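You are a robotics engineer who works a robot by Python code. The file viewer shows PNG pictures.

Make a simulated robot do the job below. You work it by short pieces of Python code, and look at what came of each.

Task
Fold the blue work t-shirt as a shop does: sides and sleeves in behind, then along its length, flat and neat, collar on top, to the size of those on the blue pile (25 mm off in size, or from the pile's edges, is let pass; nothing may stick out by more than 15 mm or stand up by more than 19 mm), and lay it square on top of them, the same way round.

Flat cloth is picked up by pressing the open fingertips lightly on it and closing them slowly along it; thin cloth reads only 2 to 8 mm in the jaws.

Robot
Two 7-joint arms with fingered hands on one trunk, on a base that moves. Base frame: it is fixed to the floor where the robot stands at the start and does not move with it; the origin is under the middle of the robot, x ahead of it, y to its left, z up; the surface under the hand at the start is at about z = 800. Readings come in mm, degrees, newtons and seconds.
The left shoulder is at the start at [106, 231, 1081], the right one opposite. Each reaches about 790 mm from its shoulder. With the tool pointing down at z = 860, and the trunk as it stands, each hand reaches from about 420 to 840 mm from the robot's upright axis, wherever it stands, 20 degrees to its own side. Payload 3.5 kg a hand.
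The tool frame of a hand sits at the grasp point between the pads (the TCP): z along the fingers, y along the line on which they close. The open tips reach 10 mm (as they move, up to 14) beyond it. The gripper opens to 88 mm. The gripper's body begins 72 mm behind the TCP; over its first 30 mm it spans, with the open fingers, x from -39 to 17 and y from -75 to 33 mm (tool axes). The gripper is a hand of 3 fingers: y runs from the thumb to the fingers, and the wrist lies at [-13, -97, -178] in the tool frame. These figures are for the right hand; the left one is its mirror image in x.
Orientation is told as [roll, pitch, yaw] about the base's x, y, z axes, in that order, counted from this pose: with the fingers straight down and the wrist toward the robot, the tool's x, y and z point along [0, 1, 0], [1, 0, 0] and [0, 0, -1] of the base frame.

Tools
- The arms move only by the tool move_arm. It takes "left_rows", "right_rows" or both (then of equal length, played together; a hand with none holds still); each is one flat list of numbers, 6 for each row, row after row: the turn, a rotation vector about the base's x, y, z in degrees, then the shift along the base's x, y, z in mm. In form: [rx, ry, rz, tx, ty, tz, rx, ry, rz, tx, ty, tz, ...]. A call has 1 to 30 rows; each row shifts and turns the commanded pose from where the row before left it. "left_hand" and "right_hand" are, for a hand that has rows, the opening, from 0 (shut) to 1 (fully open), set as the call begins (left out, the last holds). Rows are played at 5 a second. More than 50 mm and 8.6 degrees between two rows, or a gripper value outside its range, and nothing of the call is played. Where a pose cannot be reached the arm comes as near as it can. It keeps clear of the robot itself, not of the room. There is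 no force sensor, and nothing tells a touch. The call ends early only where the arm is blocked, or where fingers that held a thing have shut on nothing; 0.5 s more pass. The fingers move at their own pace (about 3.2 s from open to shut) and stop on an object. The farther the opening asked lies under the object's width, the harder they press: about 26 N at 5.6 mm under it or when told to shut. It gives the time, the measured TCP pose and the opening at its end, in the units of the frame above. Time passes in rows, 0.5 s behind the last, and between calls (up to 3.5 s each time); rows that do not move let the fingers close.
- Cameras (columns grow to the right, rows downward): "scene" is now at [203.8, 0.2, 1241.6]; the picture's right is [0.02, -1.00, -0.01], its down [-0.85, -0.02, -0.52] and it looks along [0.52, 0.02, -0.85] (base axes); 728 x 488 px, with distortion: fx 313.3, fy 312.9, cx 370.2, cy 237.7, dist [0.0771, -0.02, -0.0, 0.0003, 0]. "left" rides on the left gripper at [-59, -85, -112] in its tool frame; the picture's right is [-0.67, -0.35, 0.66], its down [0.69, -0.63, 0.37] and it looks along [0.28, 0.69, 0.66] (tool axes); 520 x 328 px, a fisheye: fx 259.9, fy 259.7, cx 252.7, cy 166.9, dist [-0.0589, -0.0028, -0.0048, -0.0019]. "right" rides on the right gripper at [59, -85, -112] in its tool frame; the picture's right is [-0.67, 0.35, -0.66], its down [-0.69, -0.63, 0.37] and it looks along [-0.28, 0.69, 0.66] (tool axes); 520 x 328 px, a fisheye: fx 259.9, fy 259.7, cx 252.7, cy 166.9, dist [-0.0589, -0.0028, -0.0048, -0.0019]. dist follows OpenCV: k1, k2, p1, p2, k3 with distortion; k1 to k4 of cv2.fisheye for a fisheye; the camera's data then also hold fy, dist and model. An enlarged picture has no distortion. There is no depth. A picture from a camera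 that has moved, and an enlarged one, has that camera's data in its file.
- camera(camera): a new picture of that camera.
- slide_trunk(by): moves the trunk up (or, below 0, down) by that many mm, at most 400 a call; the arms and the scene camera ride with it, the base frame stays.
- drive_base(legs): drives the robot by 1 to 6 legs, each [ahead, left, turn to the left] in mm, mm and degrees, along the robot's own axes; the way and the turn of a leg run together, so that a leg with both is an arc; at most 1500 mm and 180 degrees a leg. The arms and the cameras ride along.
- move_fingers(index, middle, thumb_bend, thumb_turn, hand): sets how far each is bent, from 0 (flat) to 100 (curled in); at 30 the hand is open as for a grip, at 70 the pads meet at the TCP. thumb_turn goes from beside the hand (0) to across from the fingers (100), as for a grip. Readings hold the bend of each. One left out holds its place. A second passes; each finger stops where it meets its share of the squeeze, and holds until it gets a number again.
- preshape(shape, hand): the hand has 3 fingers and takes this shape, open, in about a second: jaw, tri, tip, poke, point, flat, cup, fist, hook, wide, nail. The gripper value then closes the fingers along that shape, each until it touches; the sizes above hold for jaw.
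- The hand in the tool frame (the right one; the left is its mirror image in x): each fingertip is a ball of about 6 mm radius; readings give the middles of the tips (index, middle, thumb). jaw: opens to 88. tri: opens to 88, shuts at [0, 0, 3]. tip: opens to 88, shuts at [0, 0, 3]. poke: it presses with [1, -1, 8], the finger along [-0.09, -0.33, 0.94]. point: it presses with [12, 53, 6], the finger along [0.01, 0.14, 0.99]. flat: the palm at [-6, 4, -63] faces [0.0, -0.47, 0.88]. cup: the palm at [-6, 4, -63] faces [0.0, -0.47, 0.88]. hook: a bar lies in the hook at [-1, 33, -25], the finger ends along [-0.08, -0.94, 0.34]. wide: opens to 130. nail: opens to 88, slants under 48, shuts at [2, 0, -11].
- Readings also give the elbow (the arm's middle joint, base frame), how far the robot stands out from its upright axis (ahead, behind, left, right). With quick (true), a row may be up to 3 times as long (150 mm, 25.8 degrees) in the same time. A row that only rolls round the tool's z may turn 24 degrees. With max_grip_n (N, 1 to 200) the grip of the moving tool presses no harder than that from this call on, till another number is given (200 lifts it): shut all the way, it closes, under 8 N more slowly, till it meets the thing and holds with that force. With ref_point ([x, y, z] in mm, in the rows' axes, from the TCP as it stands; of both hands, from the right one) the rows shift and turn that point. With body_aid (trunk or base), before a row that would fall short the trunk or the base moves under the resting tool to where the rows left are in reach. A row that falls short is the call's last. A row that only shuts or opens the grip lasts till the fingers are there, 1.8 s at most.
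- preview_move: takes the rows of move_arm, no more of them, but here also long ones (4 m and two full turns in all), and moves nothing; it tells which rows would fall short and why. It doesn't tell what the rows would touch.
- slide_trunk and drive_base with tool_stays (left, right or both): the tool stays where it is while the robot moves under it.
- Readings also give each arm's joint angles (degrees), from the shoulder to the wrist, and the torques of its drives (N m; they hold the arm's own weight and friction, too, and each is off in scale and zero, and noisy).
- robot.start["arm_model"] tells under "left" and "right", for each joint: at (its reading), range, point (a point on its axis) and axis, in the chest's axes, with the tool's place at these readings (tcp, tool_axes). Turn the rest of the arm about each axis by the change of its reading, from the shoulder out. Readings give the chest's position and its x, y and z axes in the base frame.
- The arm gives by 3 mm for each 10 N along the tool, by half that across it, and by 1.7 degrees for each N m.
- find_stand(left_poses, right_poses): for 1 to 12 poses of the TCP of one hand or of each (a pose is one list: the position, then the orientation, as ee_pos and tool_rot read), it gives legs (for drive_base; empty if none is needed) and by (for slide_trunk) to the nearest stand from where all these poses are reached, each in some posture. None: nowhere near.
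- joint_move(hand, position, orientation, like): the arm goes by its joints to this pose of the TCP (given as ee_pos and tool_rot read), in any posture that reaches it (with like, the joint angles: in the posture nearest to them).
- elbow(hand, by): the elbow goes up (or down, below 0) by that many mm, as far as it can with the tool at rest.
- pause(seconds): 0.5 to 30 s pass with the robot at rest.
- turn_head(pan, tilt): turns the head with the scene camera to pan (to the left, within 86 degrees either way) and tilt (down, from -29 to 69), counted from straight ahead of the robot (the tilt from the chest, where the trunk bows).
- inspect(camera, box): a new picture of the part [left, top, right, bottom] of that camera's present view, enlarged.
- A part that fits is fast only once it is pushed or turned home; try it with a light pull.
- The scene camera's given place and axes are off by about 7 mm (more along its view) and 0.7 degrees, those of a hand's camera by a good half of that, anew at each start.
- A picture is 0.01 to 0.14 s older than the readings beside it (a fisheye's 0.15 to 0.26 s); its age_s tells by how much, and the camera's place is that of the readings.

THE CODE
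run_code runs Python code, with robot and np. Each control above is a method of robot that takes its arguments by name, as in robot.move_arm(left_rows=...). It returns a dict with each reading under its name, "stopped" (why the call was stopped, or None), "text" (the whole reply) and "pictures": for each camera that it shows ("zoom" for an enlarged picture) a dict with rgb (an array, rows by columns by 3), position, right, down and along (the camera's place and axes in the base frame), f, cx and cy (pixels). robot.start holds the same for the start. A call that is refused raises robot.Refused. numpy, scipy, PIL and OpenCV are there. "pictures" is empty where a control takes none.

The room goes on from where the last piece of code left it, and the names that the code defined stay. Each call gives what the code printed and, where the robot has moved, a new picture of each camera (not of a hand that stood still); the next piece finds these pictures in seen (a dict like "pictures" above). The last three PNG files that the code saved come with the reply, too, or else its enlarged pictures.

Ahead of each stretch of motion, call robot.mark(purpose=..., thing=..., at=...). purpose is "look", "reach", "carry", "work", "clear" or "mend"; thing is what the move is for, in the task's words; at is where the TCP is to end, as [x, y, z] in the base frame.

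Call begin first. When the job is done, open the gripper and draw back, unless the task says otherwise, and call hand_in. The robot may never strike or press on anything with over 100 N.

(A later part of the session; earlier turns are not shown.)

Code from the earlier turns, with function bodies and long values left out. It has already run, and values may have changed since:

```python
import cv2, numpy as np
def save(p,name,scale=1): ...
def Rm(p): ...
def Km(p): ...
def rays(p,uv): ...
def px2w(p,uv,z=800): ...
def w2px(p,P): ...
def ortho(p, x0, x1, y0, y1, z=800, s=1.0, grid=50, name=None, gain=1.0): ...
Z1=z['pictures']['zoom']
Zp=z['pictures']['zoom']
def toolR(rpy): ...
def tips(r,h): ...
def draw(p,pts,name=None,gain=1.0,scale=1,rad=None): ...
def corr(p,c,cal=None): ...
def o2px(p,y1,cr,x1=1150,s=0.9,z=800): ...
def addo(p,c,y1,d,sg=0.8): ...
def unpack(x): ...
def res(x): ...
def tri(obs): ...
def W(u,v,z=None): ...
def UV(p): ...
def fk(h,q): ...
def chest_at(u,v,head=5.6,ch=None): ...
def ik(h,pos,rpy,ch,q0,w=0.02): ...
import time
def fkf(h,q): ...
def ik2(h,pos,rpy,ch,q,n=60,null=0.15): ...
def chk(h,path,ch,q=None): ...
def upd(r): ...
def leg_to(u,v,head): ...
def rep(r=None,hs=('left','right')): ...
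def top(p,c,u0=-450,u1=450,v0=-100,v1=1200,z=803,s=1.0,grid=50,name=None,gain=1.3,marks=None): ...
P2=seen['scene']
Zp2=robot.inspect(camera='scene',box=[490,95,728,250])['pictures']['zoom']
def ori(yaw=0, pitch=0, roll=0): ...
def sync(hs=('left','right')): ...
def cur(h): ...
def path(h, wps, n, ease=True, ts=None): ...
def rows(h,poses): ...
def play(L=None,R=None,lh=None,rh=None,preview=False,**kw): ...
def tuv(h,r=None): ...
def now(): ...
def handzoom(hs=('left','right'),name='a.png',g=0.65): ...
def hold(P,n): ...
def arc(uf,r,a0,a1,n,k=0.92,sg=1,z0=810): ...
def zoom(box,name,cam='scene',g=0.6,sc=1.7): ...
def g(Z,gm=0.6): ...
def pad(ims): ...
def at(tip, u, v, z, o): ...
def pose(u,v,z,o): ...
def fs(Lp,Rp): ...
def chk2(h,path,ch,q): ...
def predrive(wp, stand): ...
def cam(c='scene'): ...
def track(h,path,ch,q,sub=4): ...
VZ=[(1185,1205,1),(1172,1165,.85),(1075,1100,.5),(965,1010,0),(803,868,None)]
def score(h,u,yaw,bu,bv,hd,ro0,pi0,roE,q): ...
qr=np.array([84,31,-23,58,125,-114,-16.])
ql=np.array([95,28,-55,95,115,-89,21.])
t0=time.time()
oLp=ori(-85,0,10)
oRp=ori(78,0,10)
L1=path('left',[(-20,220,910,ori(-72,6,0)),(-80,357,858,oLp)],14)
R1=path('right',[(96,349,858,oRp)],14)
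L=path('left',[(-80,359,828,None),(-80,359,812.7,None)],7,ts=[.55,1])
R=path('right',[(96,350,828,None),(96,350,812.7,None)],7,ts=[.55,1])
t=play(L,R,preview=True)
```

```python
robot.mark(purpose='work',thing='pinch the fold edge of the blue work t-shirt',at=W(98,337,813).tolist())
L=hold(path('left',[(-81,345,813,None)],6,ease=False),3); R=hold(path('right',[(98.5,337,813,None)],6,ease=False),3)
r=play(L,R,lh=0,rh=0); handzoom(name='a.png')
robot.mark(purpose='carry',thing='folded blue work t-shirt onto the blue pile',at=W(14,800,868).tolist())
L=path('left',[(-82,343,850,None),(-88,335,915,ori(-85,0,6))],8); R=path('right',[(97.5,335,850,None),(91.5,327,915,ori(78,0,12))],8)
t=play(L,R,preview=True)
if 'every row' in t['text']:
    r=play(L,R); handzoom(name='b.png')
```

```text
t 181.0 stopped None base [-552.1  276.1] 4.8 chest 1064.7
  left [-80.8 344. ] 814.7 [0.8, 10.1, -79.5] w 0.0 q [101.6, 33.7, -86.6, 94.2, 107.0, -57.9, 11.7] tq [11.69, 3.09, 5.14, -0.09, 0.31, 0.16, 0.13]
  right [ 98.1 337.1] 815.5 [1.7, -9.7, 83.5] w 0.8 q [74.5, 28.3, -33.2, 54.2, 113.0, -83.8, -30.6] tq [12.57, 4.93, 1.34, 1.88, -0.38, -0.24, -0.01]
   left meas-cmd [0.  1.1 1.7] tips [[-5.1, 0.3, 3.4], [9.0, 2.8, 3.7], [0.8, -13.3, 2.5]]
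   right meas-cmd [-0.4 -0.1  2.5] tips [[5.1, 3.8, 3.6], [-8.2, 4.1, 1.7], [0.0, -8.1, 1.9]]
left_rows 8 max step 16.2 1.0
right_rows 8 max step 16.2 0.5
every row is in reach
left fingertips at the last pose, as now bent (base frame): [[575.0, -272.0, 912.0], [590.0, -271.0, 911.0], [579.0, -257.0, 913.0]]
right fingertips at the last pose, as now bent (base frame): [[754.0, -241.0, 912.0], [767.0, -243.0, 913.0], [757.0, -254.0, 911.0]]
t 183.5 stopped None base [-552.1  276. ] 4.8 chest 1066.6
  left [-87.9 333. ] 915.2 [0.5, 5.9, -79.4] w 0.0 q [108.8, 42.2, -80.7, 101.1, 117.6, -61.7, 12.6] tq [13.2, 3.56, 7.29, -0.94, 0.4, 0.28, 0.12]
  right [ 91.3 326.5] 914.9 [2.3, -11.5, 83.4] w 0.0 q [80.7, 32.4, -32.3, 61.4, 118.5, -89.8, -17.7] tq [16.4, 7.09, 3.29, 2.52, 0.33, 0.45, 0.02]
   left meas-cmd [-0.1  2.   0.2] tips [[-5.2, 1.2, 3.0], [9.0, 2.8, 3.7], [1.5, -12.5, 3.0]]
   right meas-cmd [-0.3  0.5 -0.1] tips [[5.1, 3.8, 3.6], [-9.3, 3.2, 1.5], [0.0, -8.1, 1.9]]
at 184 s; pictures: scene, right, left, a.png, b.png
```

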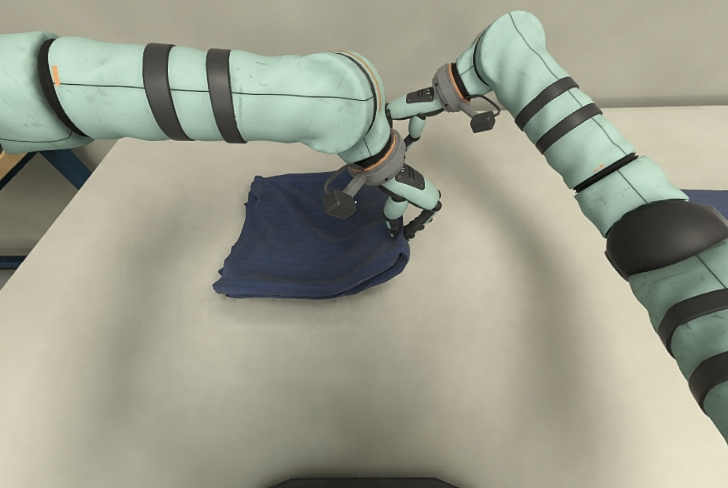

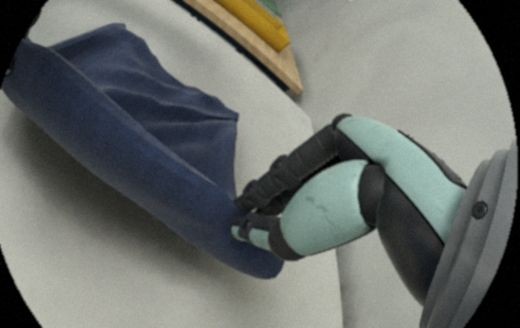

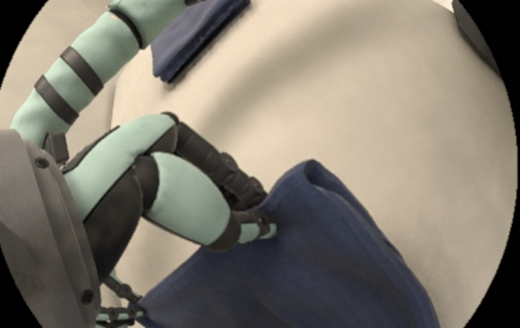

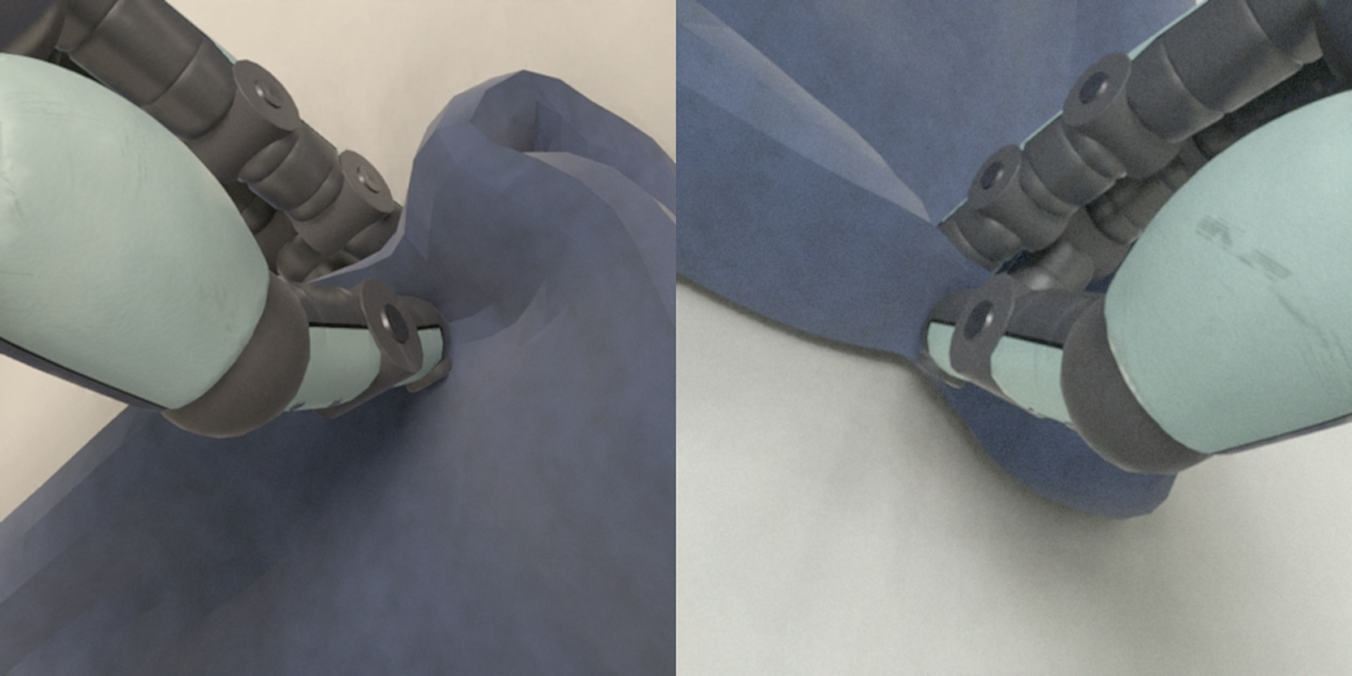

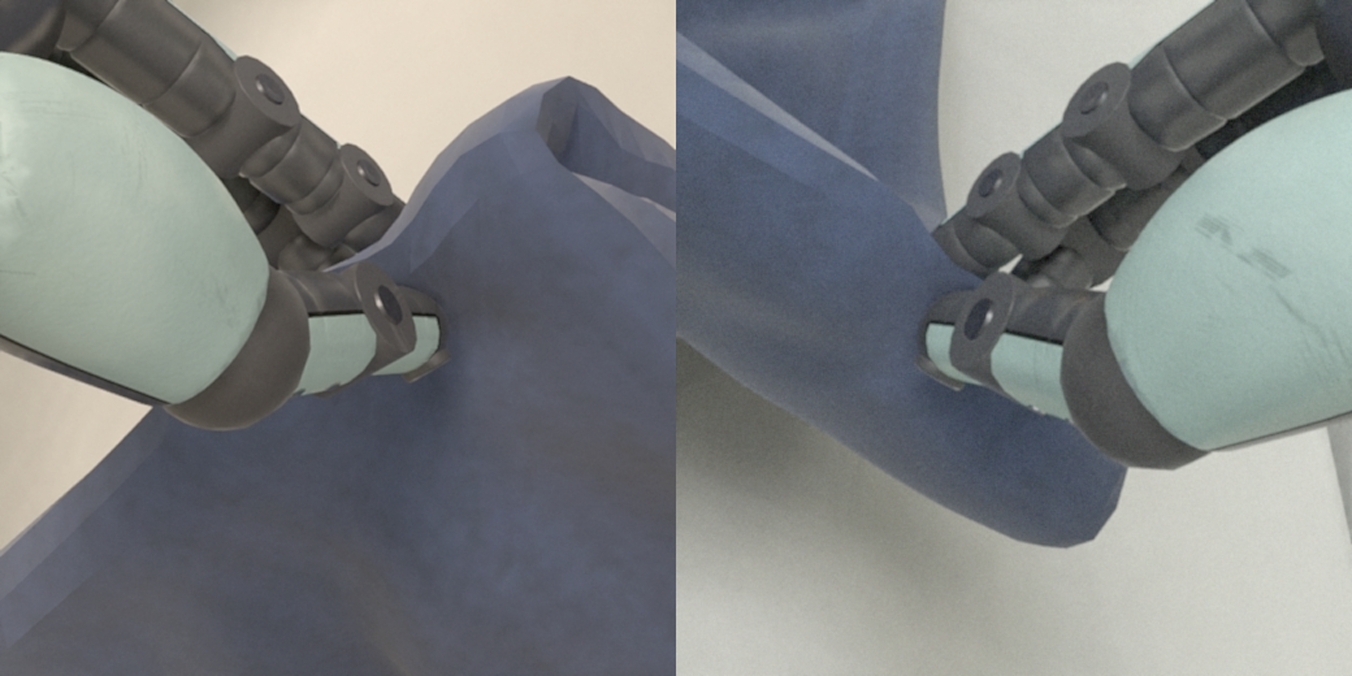

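```python
stand=(-520,1030,10)
wl=predrive((-169,1180,1212,ori(-85,0,0)),stand); wr=predrive((10,1176,1212,ori(78,0,22)),stand); print(wl[:3],wr[:3])
L=path('left',[(-105,335,1010,ori(-85,0,3)),(-150,365,1130,ori(-87,0,0)),wl],18)
R=path('right',[(74,331,1010,ori(78,0,15)),(29,368,1130,ori(76,0,20)),wr],18)
t=play(L,R,preview=True)
```

```text
(np.float64(-216.11152046682463), np.float64(457.23935395169036), 1212) (np.float64(-37.48568279377489), np.float64(469.47904821262944), 1212)
left_rows 18 max step 27.0 0.7
right_rows 18 max step 27.5 1.1
every row is in reach
left fingertips at the last pose, as now bent (base frame): [[460.0, -406.0, 1209.0], [474.0, -407.0, 1208.0], [465.0, -392.0, 1209.0]]
right fingertips at the last pose, as now bent (base frame): [[640.0, -394.0, 1210.0], [653.0, -398.0, 1211.0], [642.0, -407.0, 1207.0]]
at 186 s; pictures: scene
```

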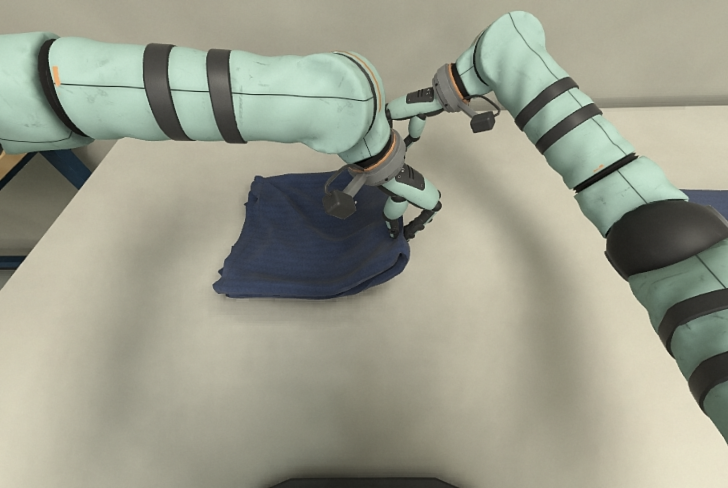

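```python
r=play(L,R); print(r['left_elbow'],r['right_elbow'],r['stands out'])
```

```text
t 191.0 stopped None base [-552.1  276.1] 4.8 chest 1065.2
  left [-216.2  456.1] 1212.1 [-0.2, -0.1, -84.5] w 0.0 q [142.0, 27.4, -62.7, 75.5, 150.1, -86.4, 26.8] tq [10.61, 5.28, 5.74, -3.12, 0.31, 0.43, 0.15]
  right [-38.2 469.6] 1211.9 [4.7, -21.5, 77.3] w 0.0 q [94.8, 66.9, -22.5, 80.5, 155.6, -106.8, 14.5] tq [12.35, 5.56, 3.1, 0.03, 0.17, 0.61, 0.02]
   left meas-cmd [-0.2  1.1  0.1] tips [[-5.2, 1.2, 3.0], [9.0, 2.8, 3.7], [1.5, -12.5, 3.0]]
   right meas-cmd [-0.7 -0.2 -0.1] tips [[5.7, 4.4, 4.0], [-9.3, 3.2, 1.5], [0.0, -8.1, 1.9]]
[422.0, -45.0, 1279.0] [473.0, -660.0, 1127.0] [550.0, 260.0, 290.0, 510.0]
at 191 s; pictures: scene, right, left
```

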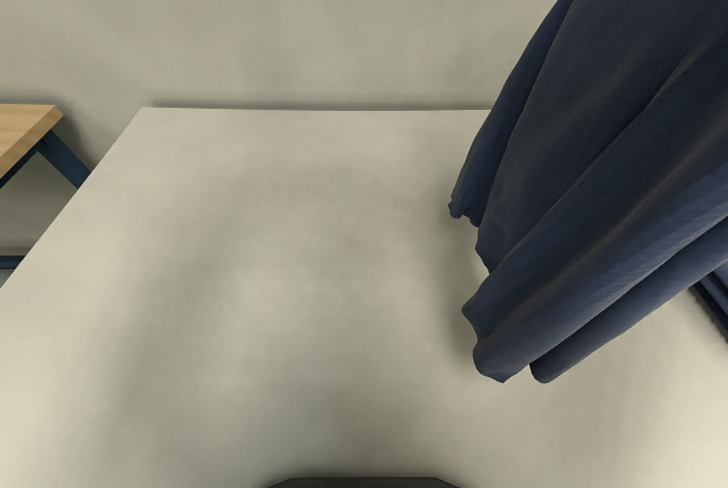

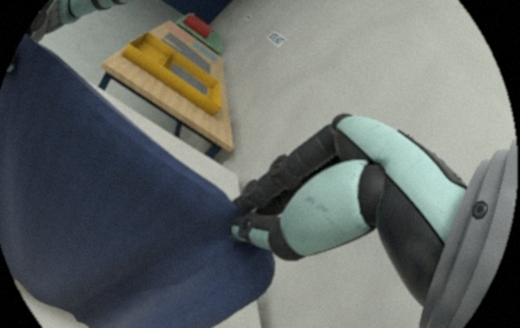

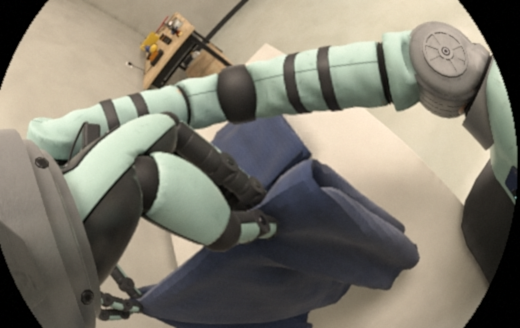

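```python
Za=zoom([420,150,680,400],'a.png',sc=1.6)
Zl=robot.inspect(camera='left',box=[210,120,440,328])['pictures']['zoom']; save(g(Zl,0.5),'b.png',2)
Zr_=robot.inspect(camera='right',box=[0,20,290,328])['pictures']['zoom']; save(g(Zr_,0.5),'c.png',1.6)
Ps=cam(); Ls=cam('left')
X,e=tri([(Ps,'scene',(502,382)),(Ls,'left',(418,255))]); print(UV(X),X[2],e)
for z in (860,880,900): print(z,UV(px2w(corr(Ps,'scene'),[(502,382),(545,382),(462,308),(477,255),(452,212)],z)).ravel())
```

```text
[-270.4  412.9] 914.8541353594585 [7.6, 7.6]
860 [-264.5  438.7 -263.8  487.5 -173.7  410.7  -88.2  449.4   -1.2  426.4]
880 [-268.9  430.9 -268.3  477.2 -182.7  404.3 -101.5  441.1  -18.9  419.2]
900 [-273.3  423.1 -272.7  466.9 -191.7  397.9 -114.8  432.7  -36.5  412. ]
at 193 s; pictures: a.png, b.png, c.png
```

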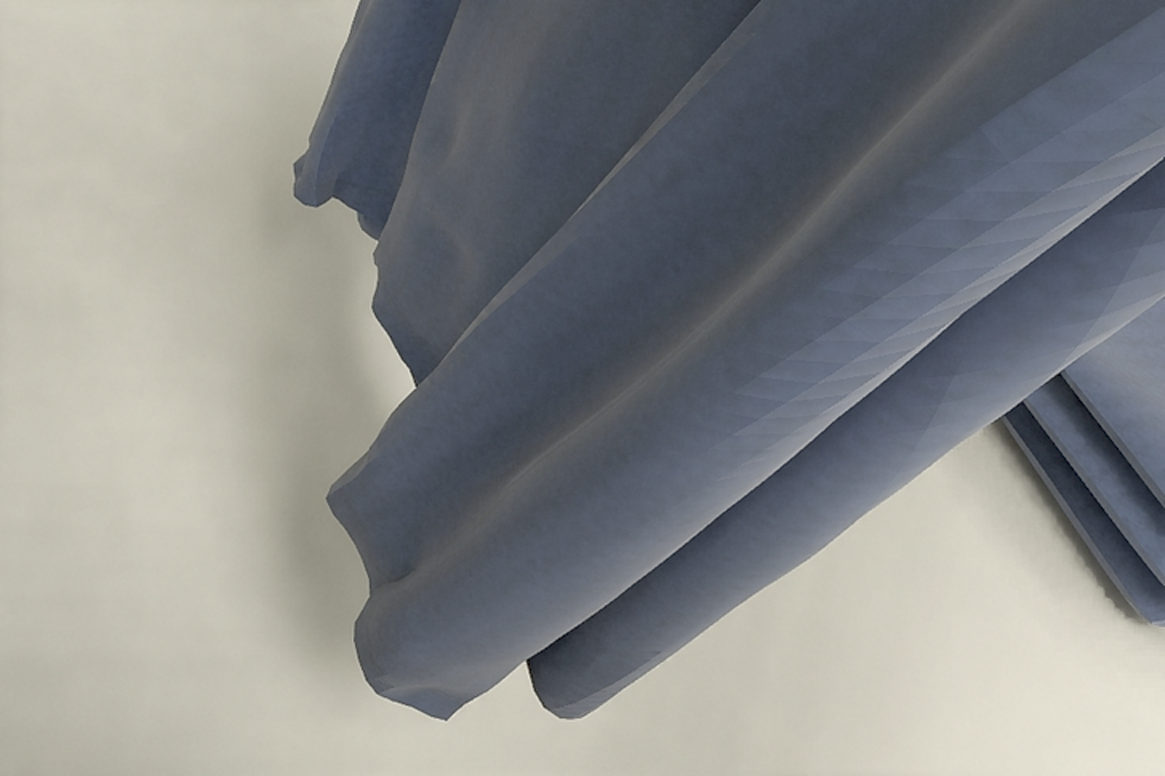

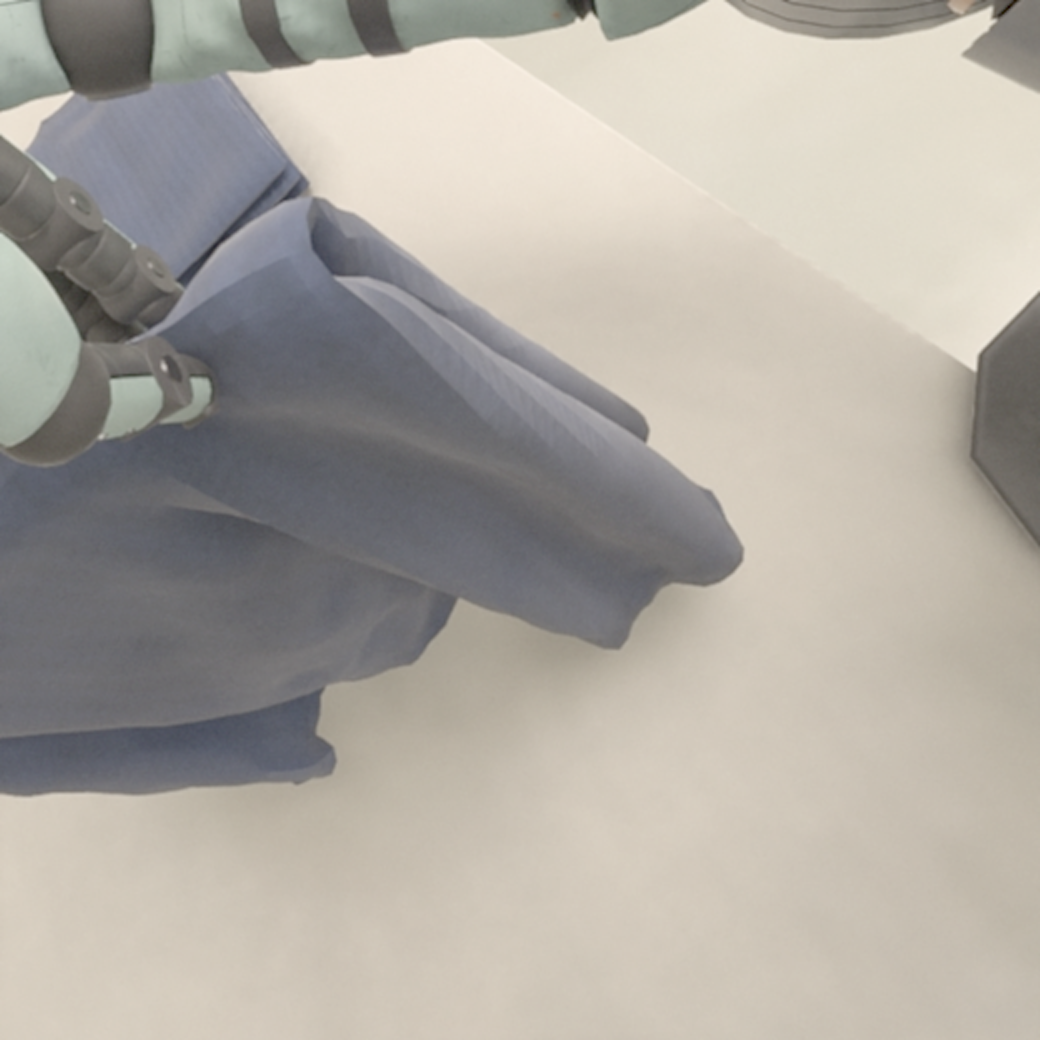

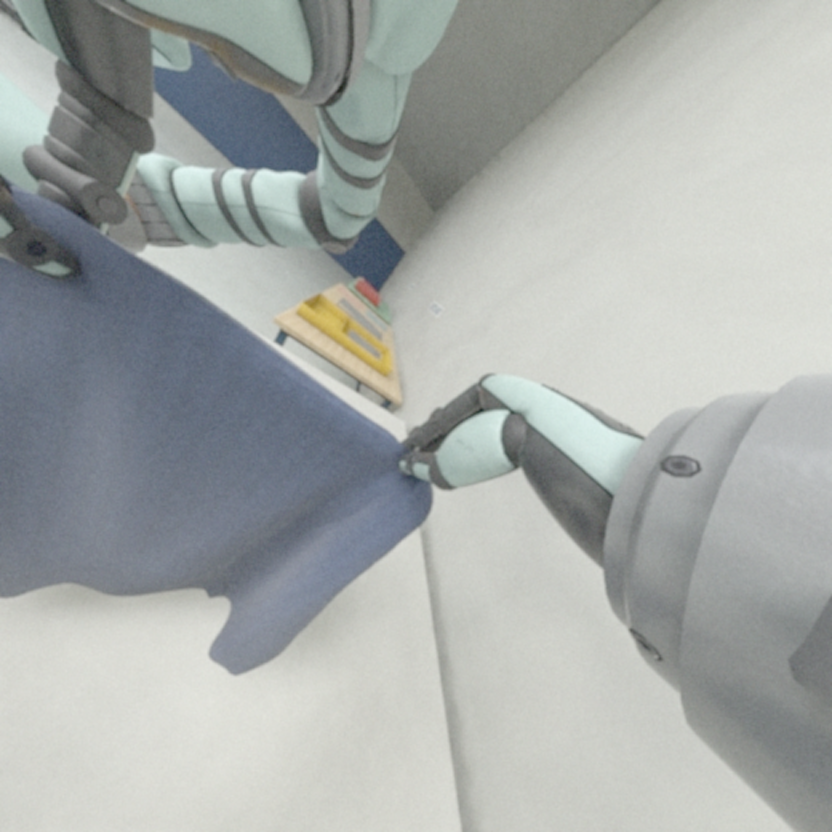

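```python
print(leg_to(*stand))
r=upd(robot.drive_base(legs=[leg_to(*stand)])); rep(); sync()
```

```text
[8.3896807607852, -754.750556045161, 5.2]
t 197.2 stopped None base [-519.6 1042.5] 10.6 chest 1065.2
  left [-163.8 1190.7] 1211.9 [-0.2, 0.0, -79.2] w 0.0 q [142.0, 27.3, -62.7, 75.4, 150.1, -86.4, 26.8] tq [9.7, 6.42, 5.87, -2.76, 0.3, 0.53, 0.15]
  right [  15.4 1187.8] 1211.2 [4.8, -21.6, 82.6] w 0.0 q [94.7, 66.9, -22.5, 80.5, 155.6, -106.8, 14.4] tq [12.64, 5.37, 2.93, 0.36, 0.09, 0.69, 0.04]
at 197 s; pictures: scene, right, left
```

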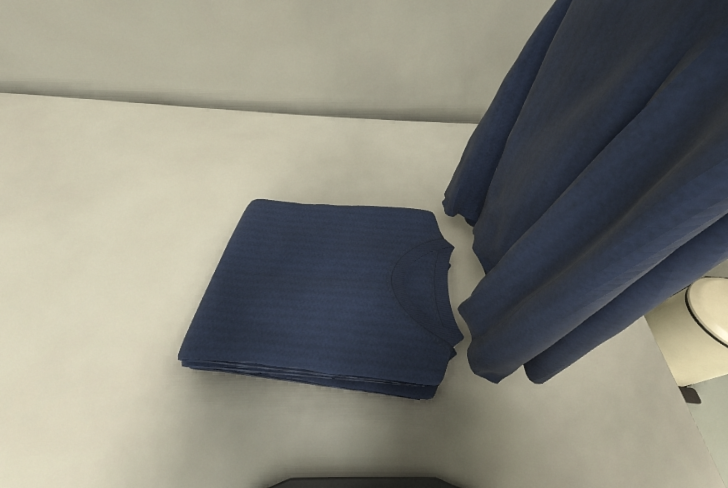

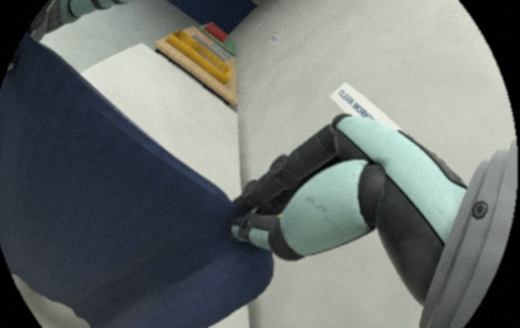

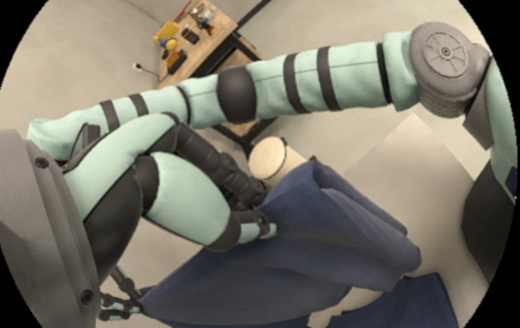

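```python
P5=cam(); Zp5=zoom([165,185,485,410],'b.png',sc=1.8)
a=[top(p,'scene',-260,110,740,1200,z=850,s=1.5,grid=20,gain=1.7) for p in (P5,P2)]; save(np.hstack(a),'a.png')
for nm,o in (('collar far',[(P5,'scene',(454.5,246.5)),(Zp,'scene',(262,133)),(Zp2,'scene',(1090/1.8,249/1.8))]),('collar near',[(P5,'scene',(463.5,337)),(Zp,'scene',(559,281))]),('near left',[(P5,'scene',(178,359)),(Z1,'scene',(413,361)),(Zp2,'scene',(338/1.8,627/1.8))]),('near right',[(P5,'scene',(438,385)),(Z1,'scene',(640,213))])):
    X,e=tri(o); print(nm,UV(X),X[2].round(1),e)
```

```text
collar far [ -10.2 1144. ] 840.3 [0.7, 0.5, 0.2]
collar near [-157.8 1143.5] 840.7 [0.1, 0.1]
near left [-217.1  788.5] 849.7 [1.1, 0.9, 1.4]
near right [-221.2 1104.6] 851.7 [0.8, 0.8]
at 200 s; pictures: b.png, a.png
```

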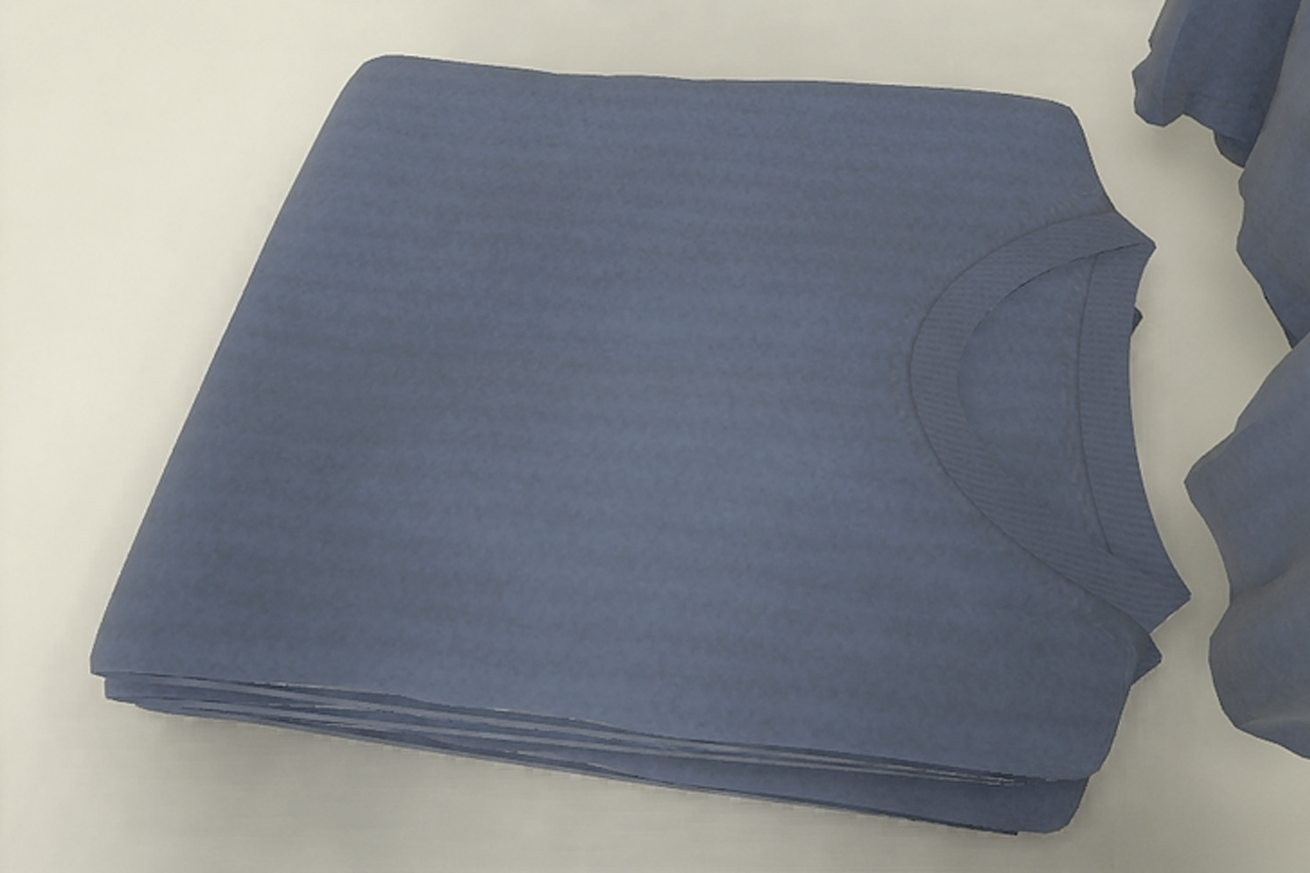

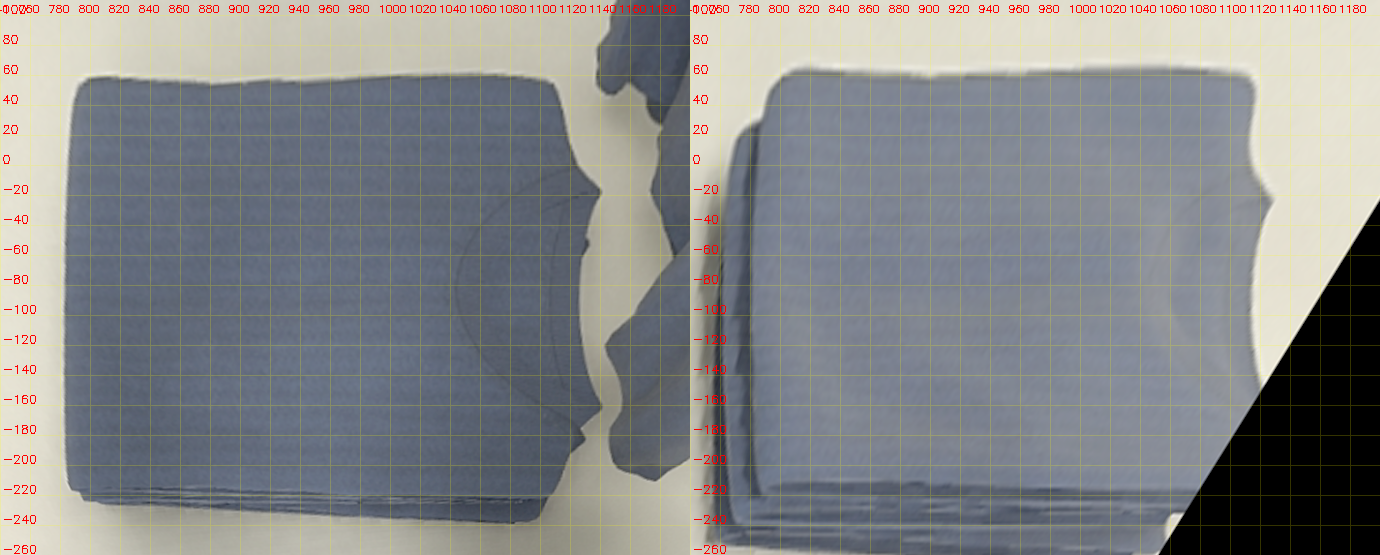

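```python
pth=[(1206,1180,0,22),(1190,1148,0,20),(1135,1127,-3,16),(1075,1092,-6,12),(965,1003,-13,2),(870,922,-19,-7)]
us=[(-169,11),(-173,8),(-174,8),(-174,8),(-174,8),(-174,8)]
L=path('left',[(u[0],v,z,ori(-85,0,a)) for (v,z,a,b),u in zip(pth,us)],28)
R=path('right',[(u[1],v+2,z,ori(78,0,b)) for (v,z,a,b),u in zip(pth,us)],28)
t=play(L,R,preview=True)
if 'every row' in t['text']:
    r=play(L,R); print(r['left_elbow'],r['right_elbow'])
    top(cam(),'scene',-280,130,720,1220,z=862,s=2,grid=20,gain=1.7,name='a.png')
```

```text
left_rows 28 max step 21.2 1.0
right_rows 28 max step 21.3 1.5
every row is in reach
left fingertips at the last pose, as now bent (base frame): [[543.0, -814.0, 919.0], [557.0, -814.0, 919.0], [546.0, -801.0, 915.0]]
right fingertips at the last pose, as now bent (base frame): [[723.0, -791.0, 917.0], [738.0, -792.0, 920.0], [727.0, -803.0, 921.0]]
t 207.1 stopped None base [-519.6 1042.5] 10.6 chest 1064.7
  left [-173.8  868.1] 921.2 [-1.7, -19.1, -79.2] w 0.0 q [56.3, 92.1, -42.1, 135.5, 145.9, -47.6, -38.8] tq [6.93, 6.46, 5.84, -0.53, 0.54, 0.18, 0.17]
  right [  7.7 870. ] 921.4 [-1.5, 6.9, 83.5] w 0.0 q [97.4, 19.4, -55.8, 74.1, 103.9, -88.4, 24.1] tq [15.85, 4.57, 4.21, 0.7, -0.06, 0.2, -0.02]
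   left meas-cmd [-0.   1.9 -0.8] tips [[-5.2, 1.2, 3.0], [9.0, 2.8, 3.7], [1.5, -12.5, 3.0]]
   right meas-cmd [-0.5  2.  -0.6] tips [[5.1, 4.0, 3.9], [-9.3, 3.2, 1.5], [0.0, -8.1, 1.9]]
[325.0, -466.0, 1086.0] [658.0, -1144.0, 1047.0]
at 207 s; pictures: scene, right, left, a.png
```

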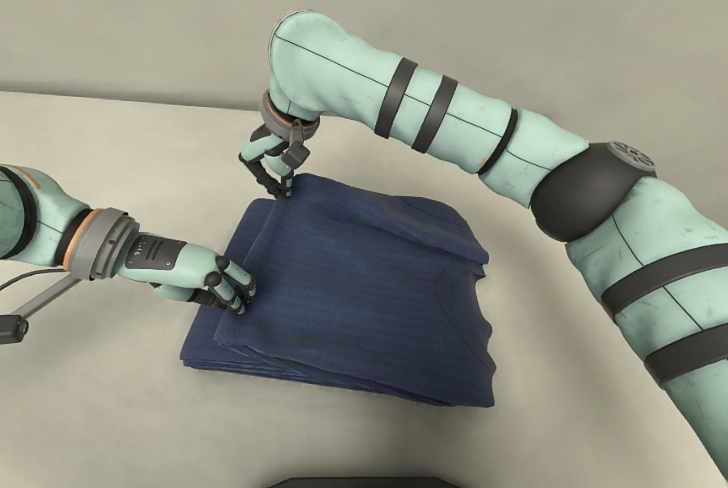

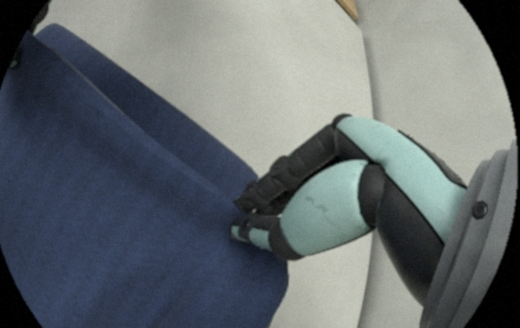

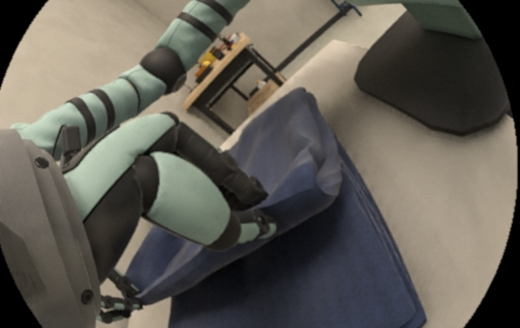

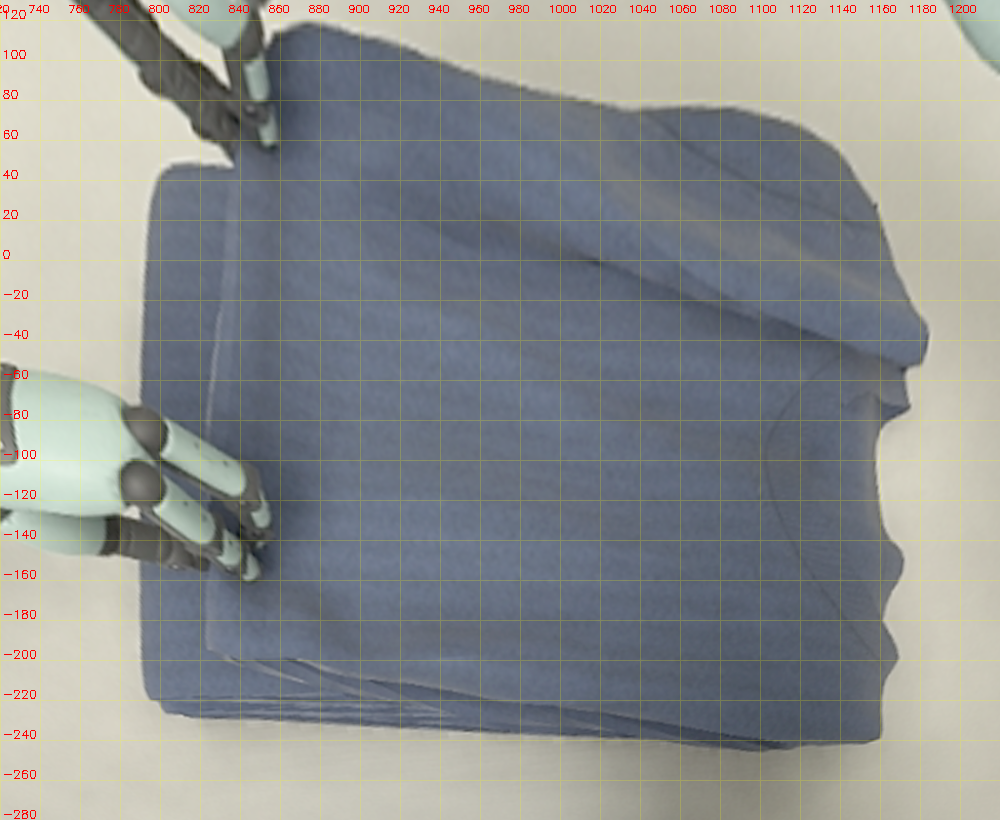

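```python
zoom([340,170,520,330],'a.png',sc=1.8); zoom([200,280,510,430],'b.png',sc=1.8)
Zl=robot.inspect(camera='left',box=[200,70,380,230])['pictures']['zoom']; save(g(Zl,0.5),'c.png',1.8)
```

```text
at 207 s; pictures: a.png, b.png, c.png
```

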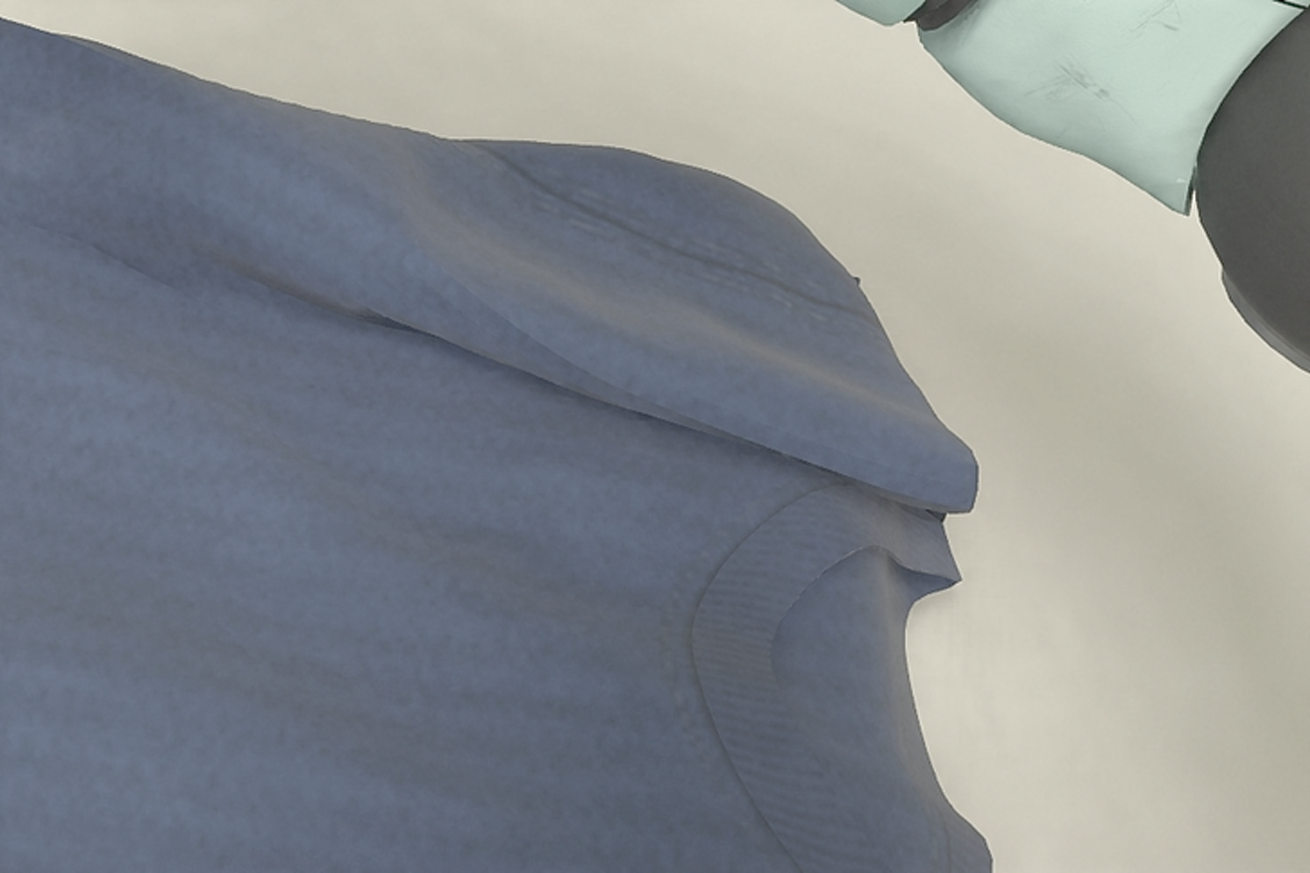

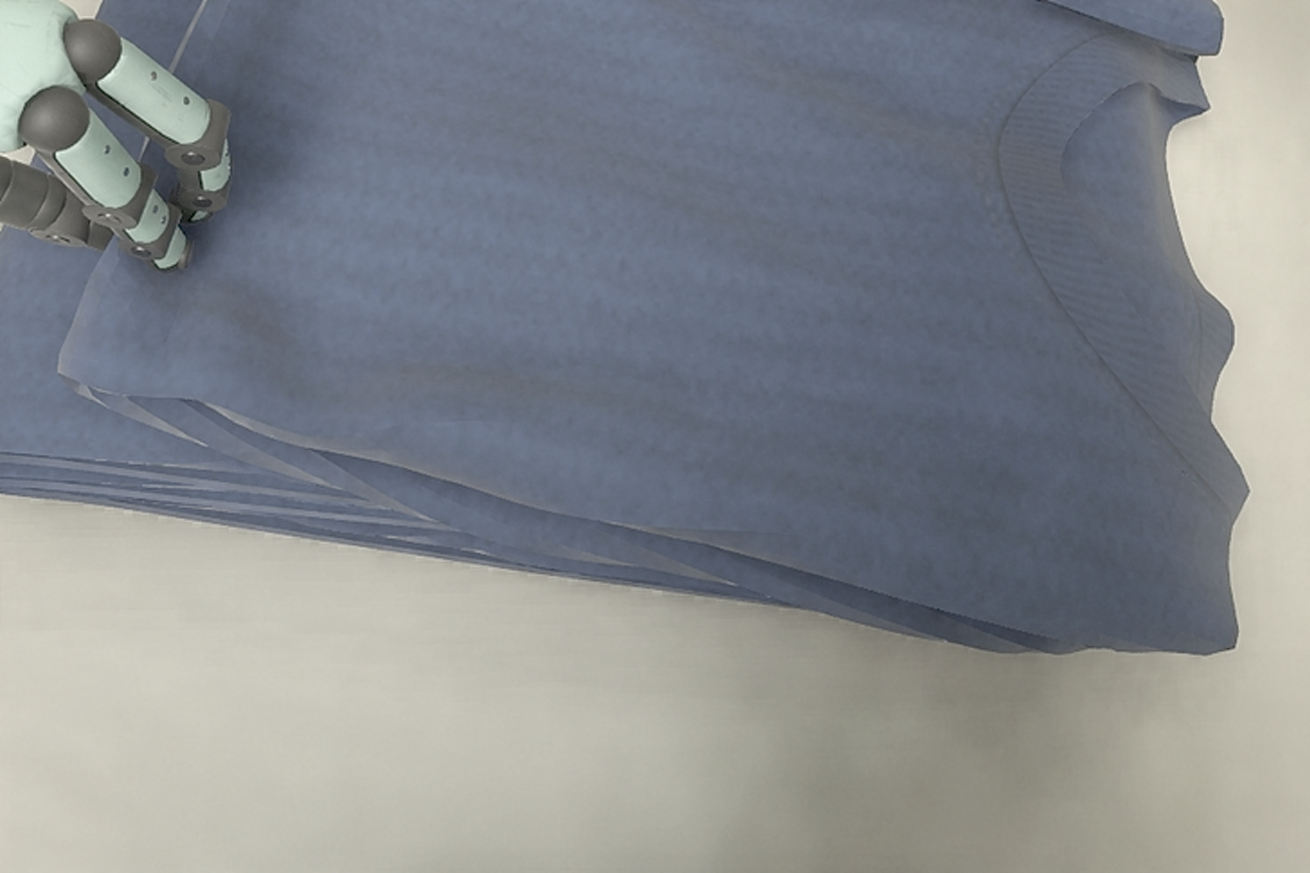

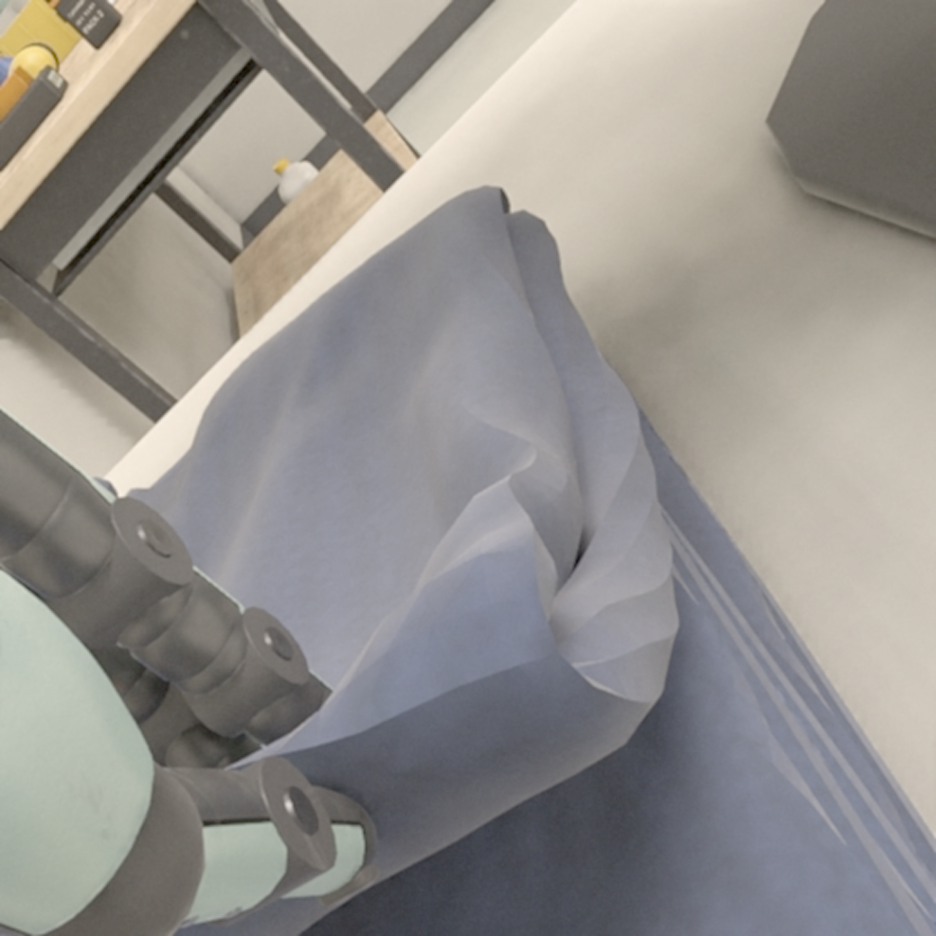

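```python
L=path('left',[(-150,842,902,ori(-85,0,-22)),(-156,815,887,ori(-85,0,-25)),(-172,802,877,ori(-85,0,-27))],12)
R=path('right',[(31,838,902,ori(78,0,-11)),(25,810,887,ori(78,0,-15)),(9,799,877,ori(78,0,-18))],12)
t=play(L,R,preview=True)
if 'every row' in t['text']:
    r=play(L,R); print(r['left_elbow'],r['right_elbow'])
    top(cam(),'scene',-280,130,720,1220,z=866,s=2,grid=20,gain=1.7,name='a.png'); handzoom(name='b.png')
```

```text
left_rows 12 max step 10.7 1.0
right_rows 12 max step 11.1 1.3
right hand would fall short: row 11, 12 (row 11: the arm would meet the robot's body; short by 4.0 mm and 1.0 degrees; the last pose is in reach with the trunk moved by -50.0 mm; with body_aid the robot looks for a place from which the rows are in reach)
left fingertips at the last pose, as now bent (base frame): [[538.0, -746.0, 875.0], [552.0, -746.0, 874.0], [542.0, -734.0, 868.0]]
right fingertips at the last pose, as now bent (base frame): [[718.0, -720.0, 872.0], [731.0, -720.0, 874.0], [721.0, -730.0, 877.0]]
at 207 s; pictures: scene
```

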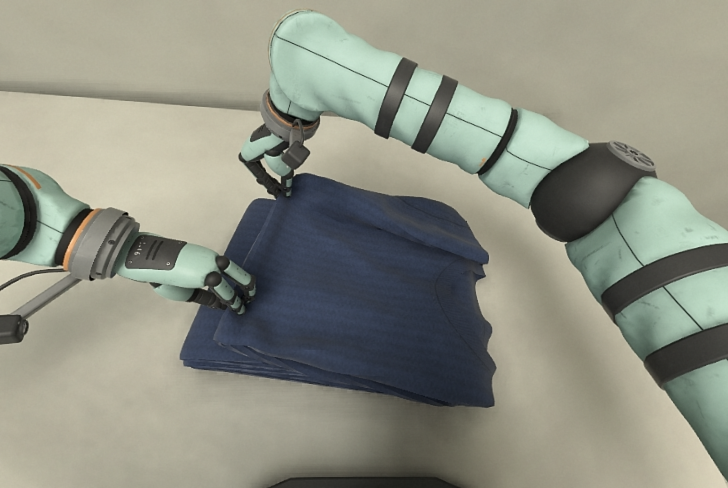

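```python
import inspect as _i
rep()
p=cam('scene'); save(255*(p['rgb']/255.)**0.7,'a.png',1.6)
Z=zoom([230,150,520,350],'b.png',sc=1.5)
top(p,'scene',-330,160,700,1280,z=860,s=2,name='c.png',gain=1.6)
print(cur('left'),cur('right'))
```

```text
t 207.1 stopped None base [-519.6 1042.5] 10.6 chest 1064.7
  left [-173.8  868.1] 921.2 [-1.7, -19.1, -79.2] w 0.0 q [56.3, 92.1, -42.1, 135.5, 145.9, -47.6, -38.8] tq [6.93, 6.46, 5.84, -0.53, 0.54, 0.18, 0.17]
  right [  7.7 870. ] 921.4 [-1.5, 6.9, 83.5] w 0.0 q [97.4, 19.4, -55.8, 74.1, 103.9, -88.4, 24.1] tq [15.85, 4.57, 4.21, 0.7, -0.06, 0.2, -0.02]
[-174.  870.  922.] [  8. 872. 922.]
at 207 s; pictures: a.png, b.png, c.png
```

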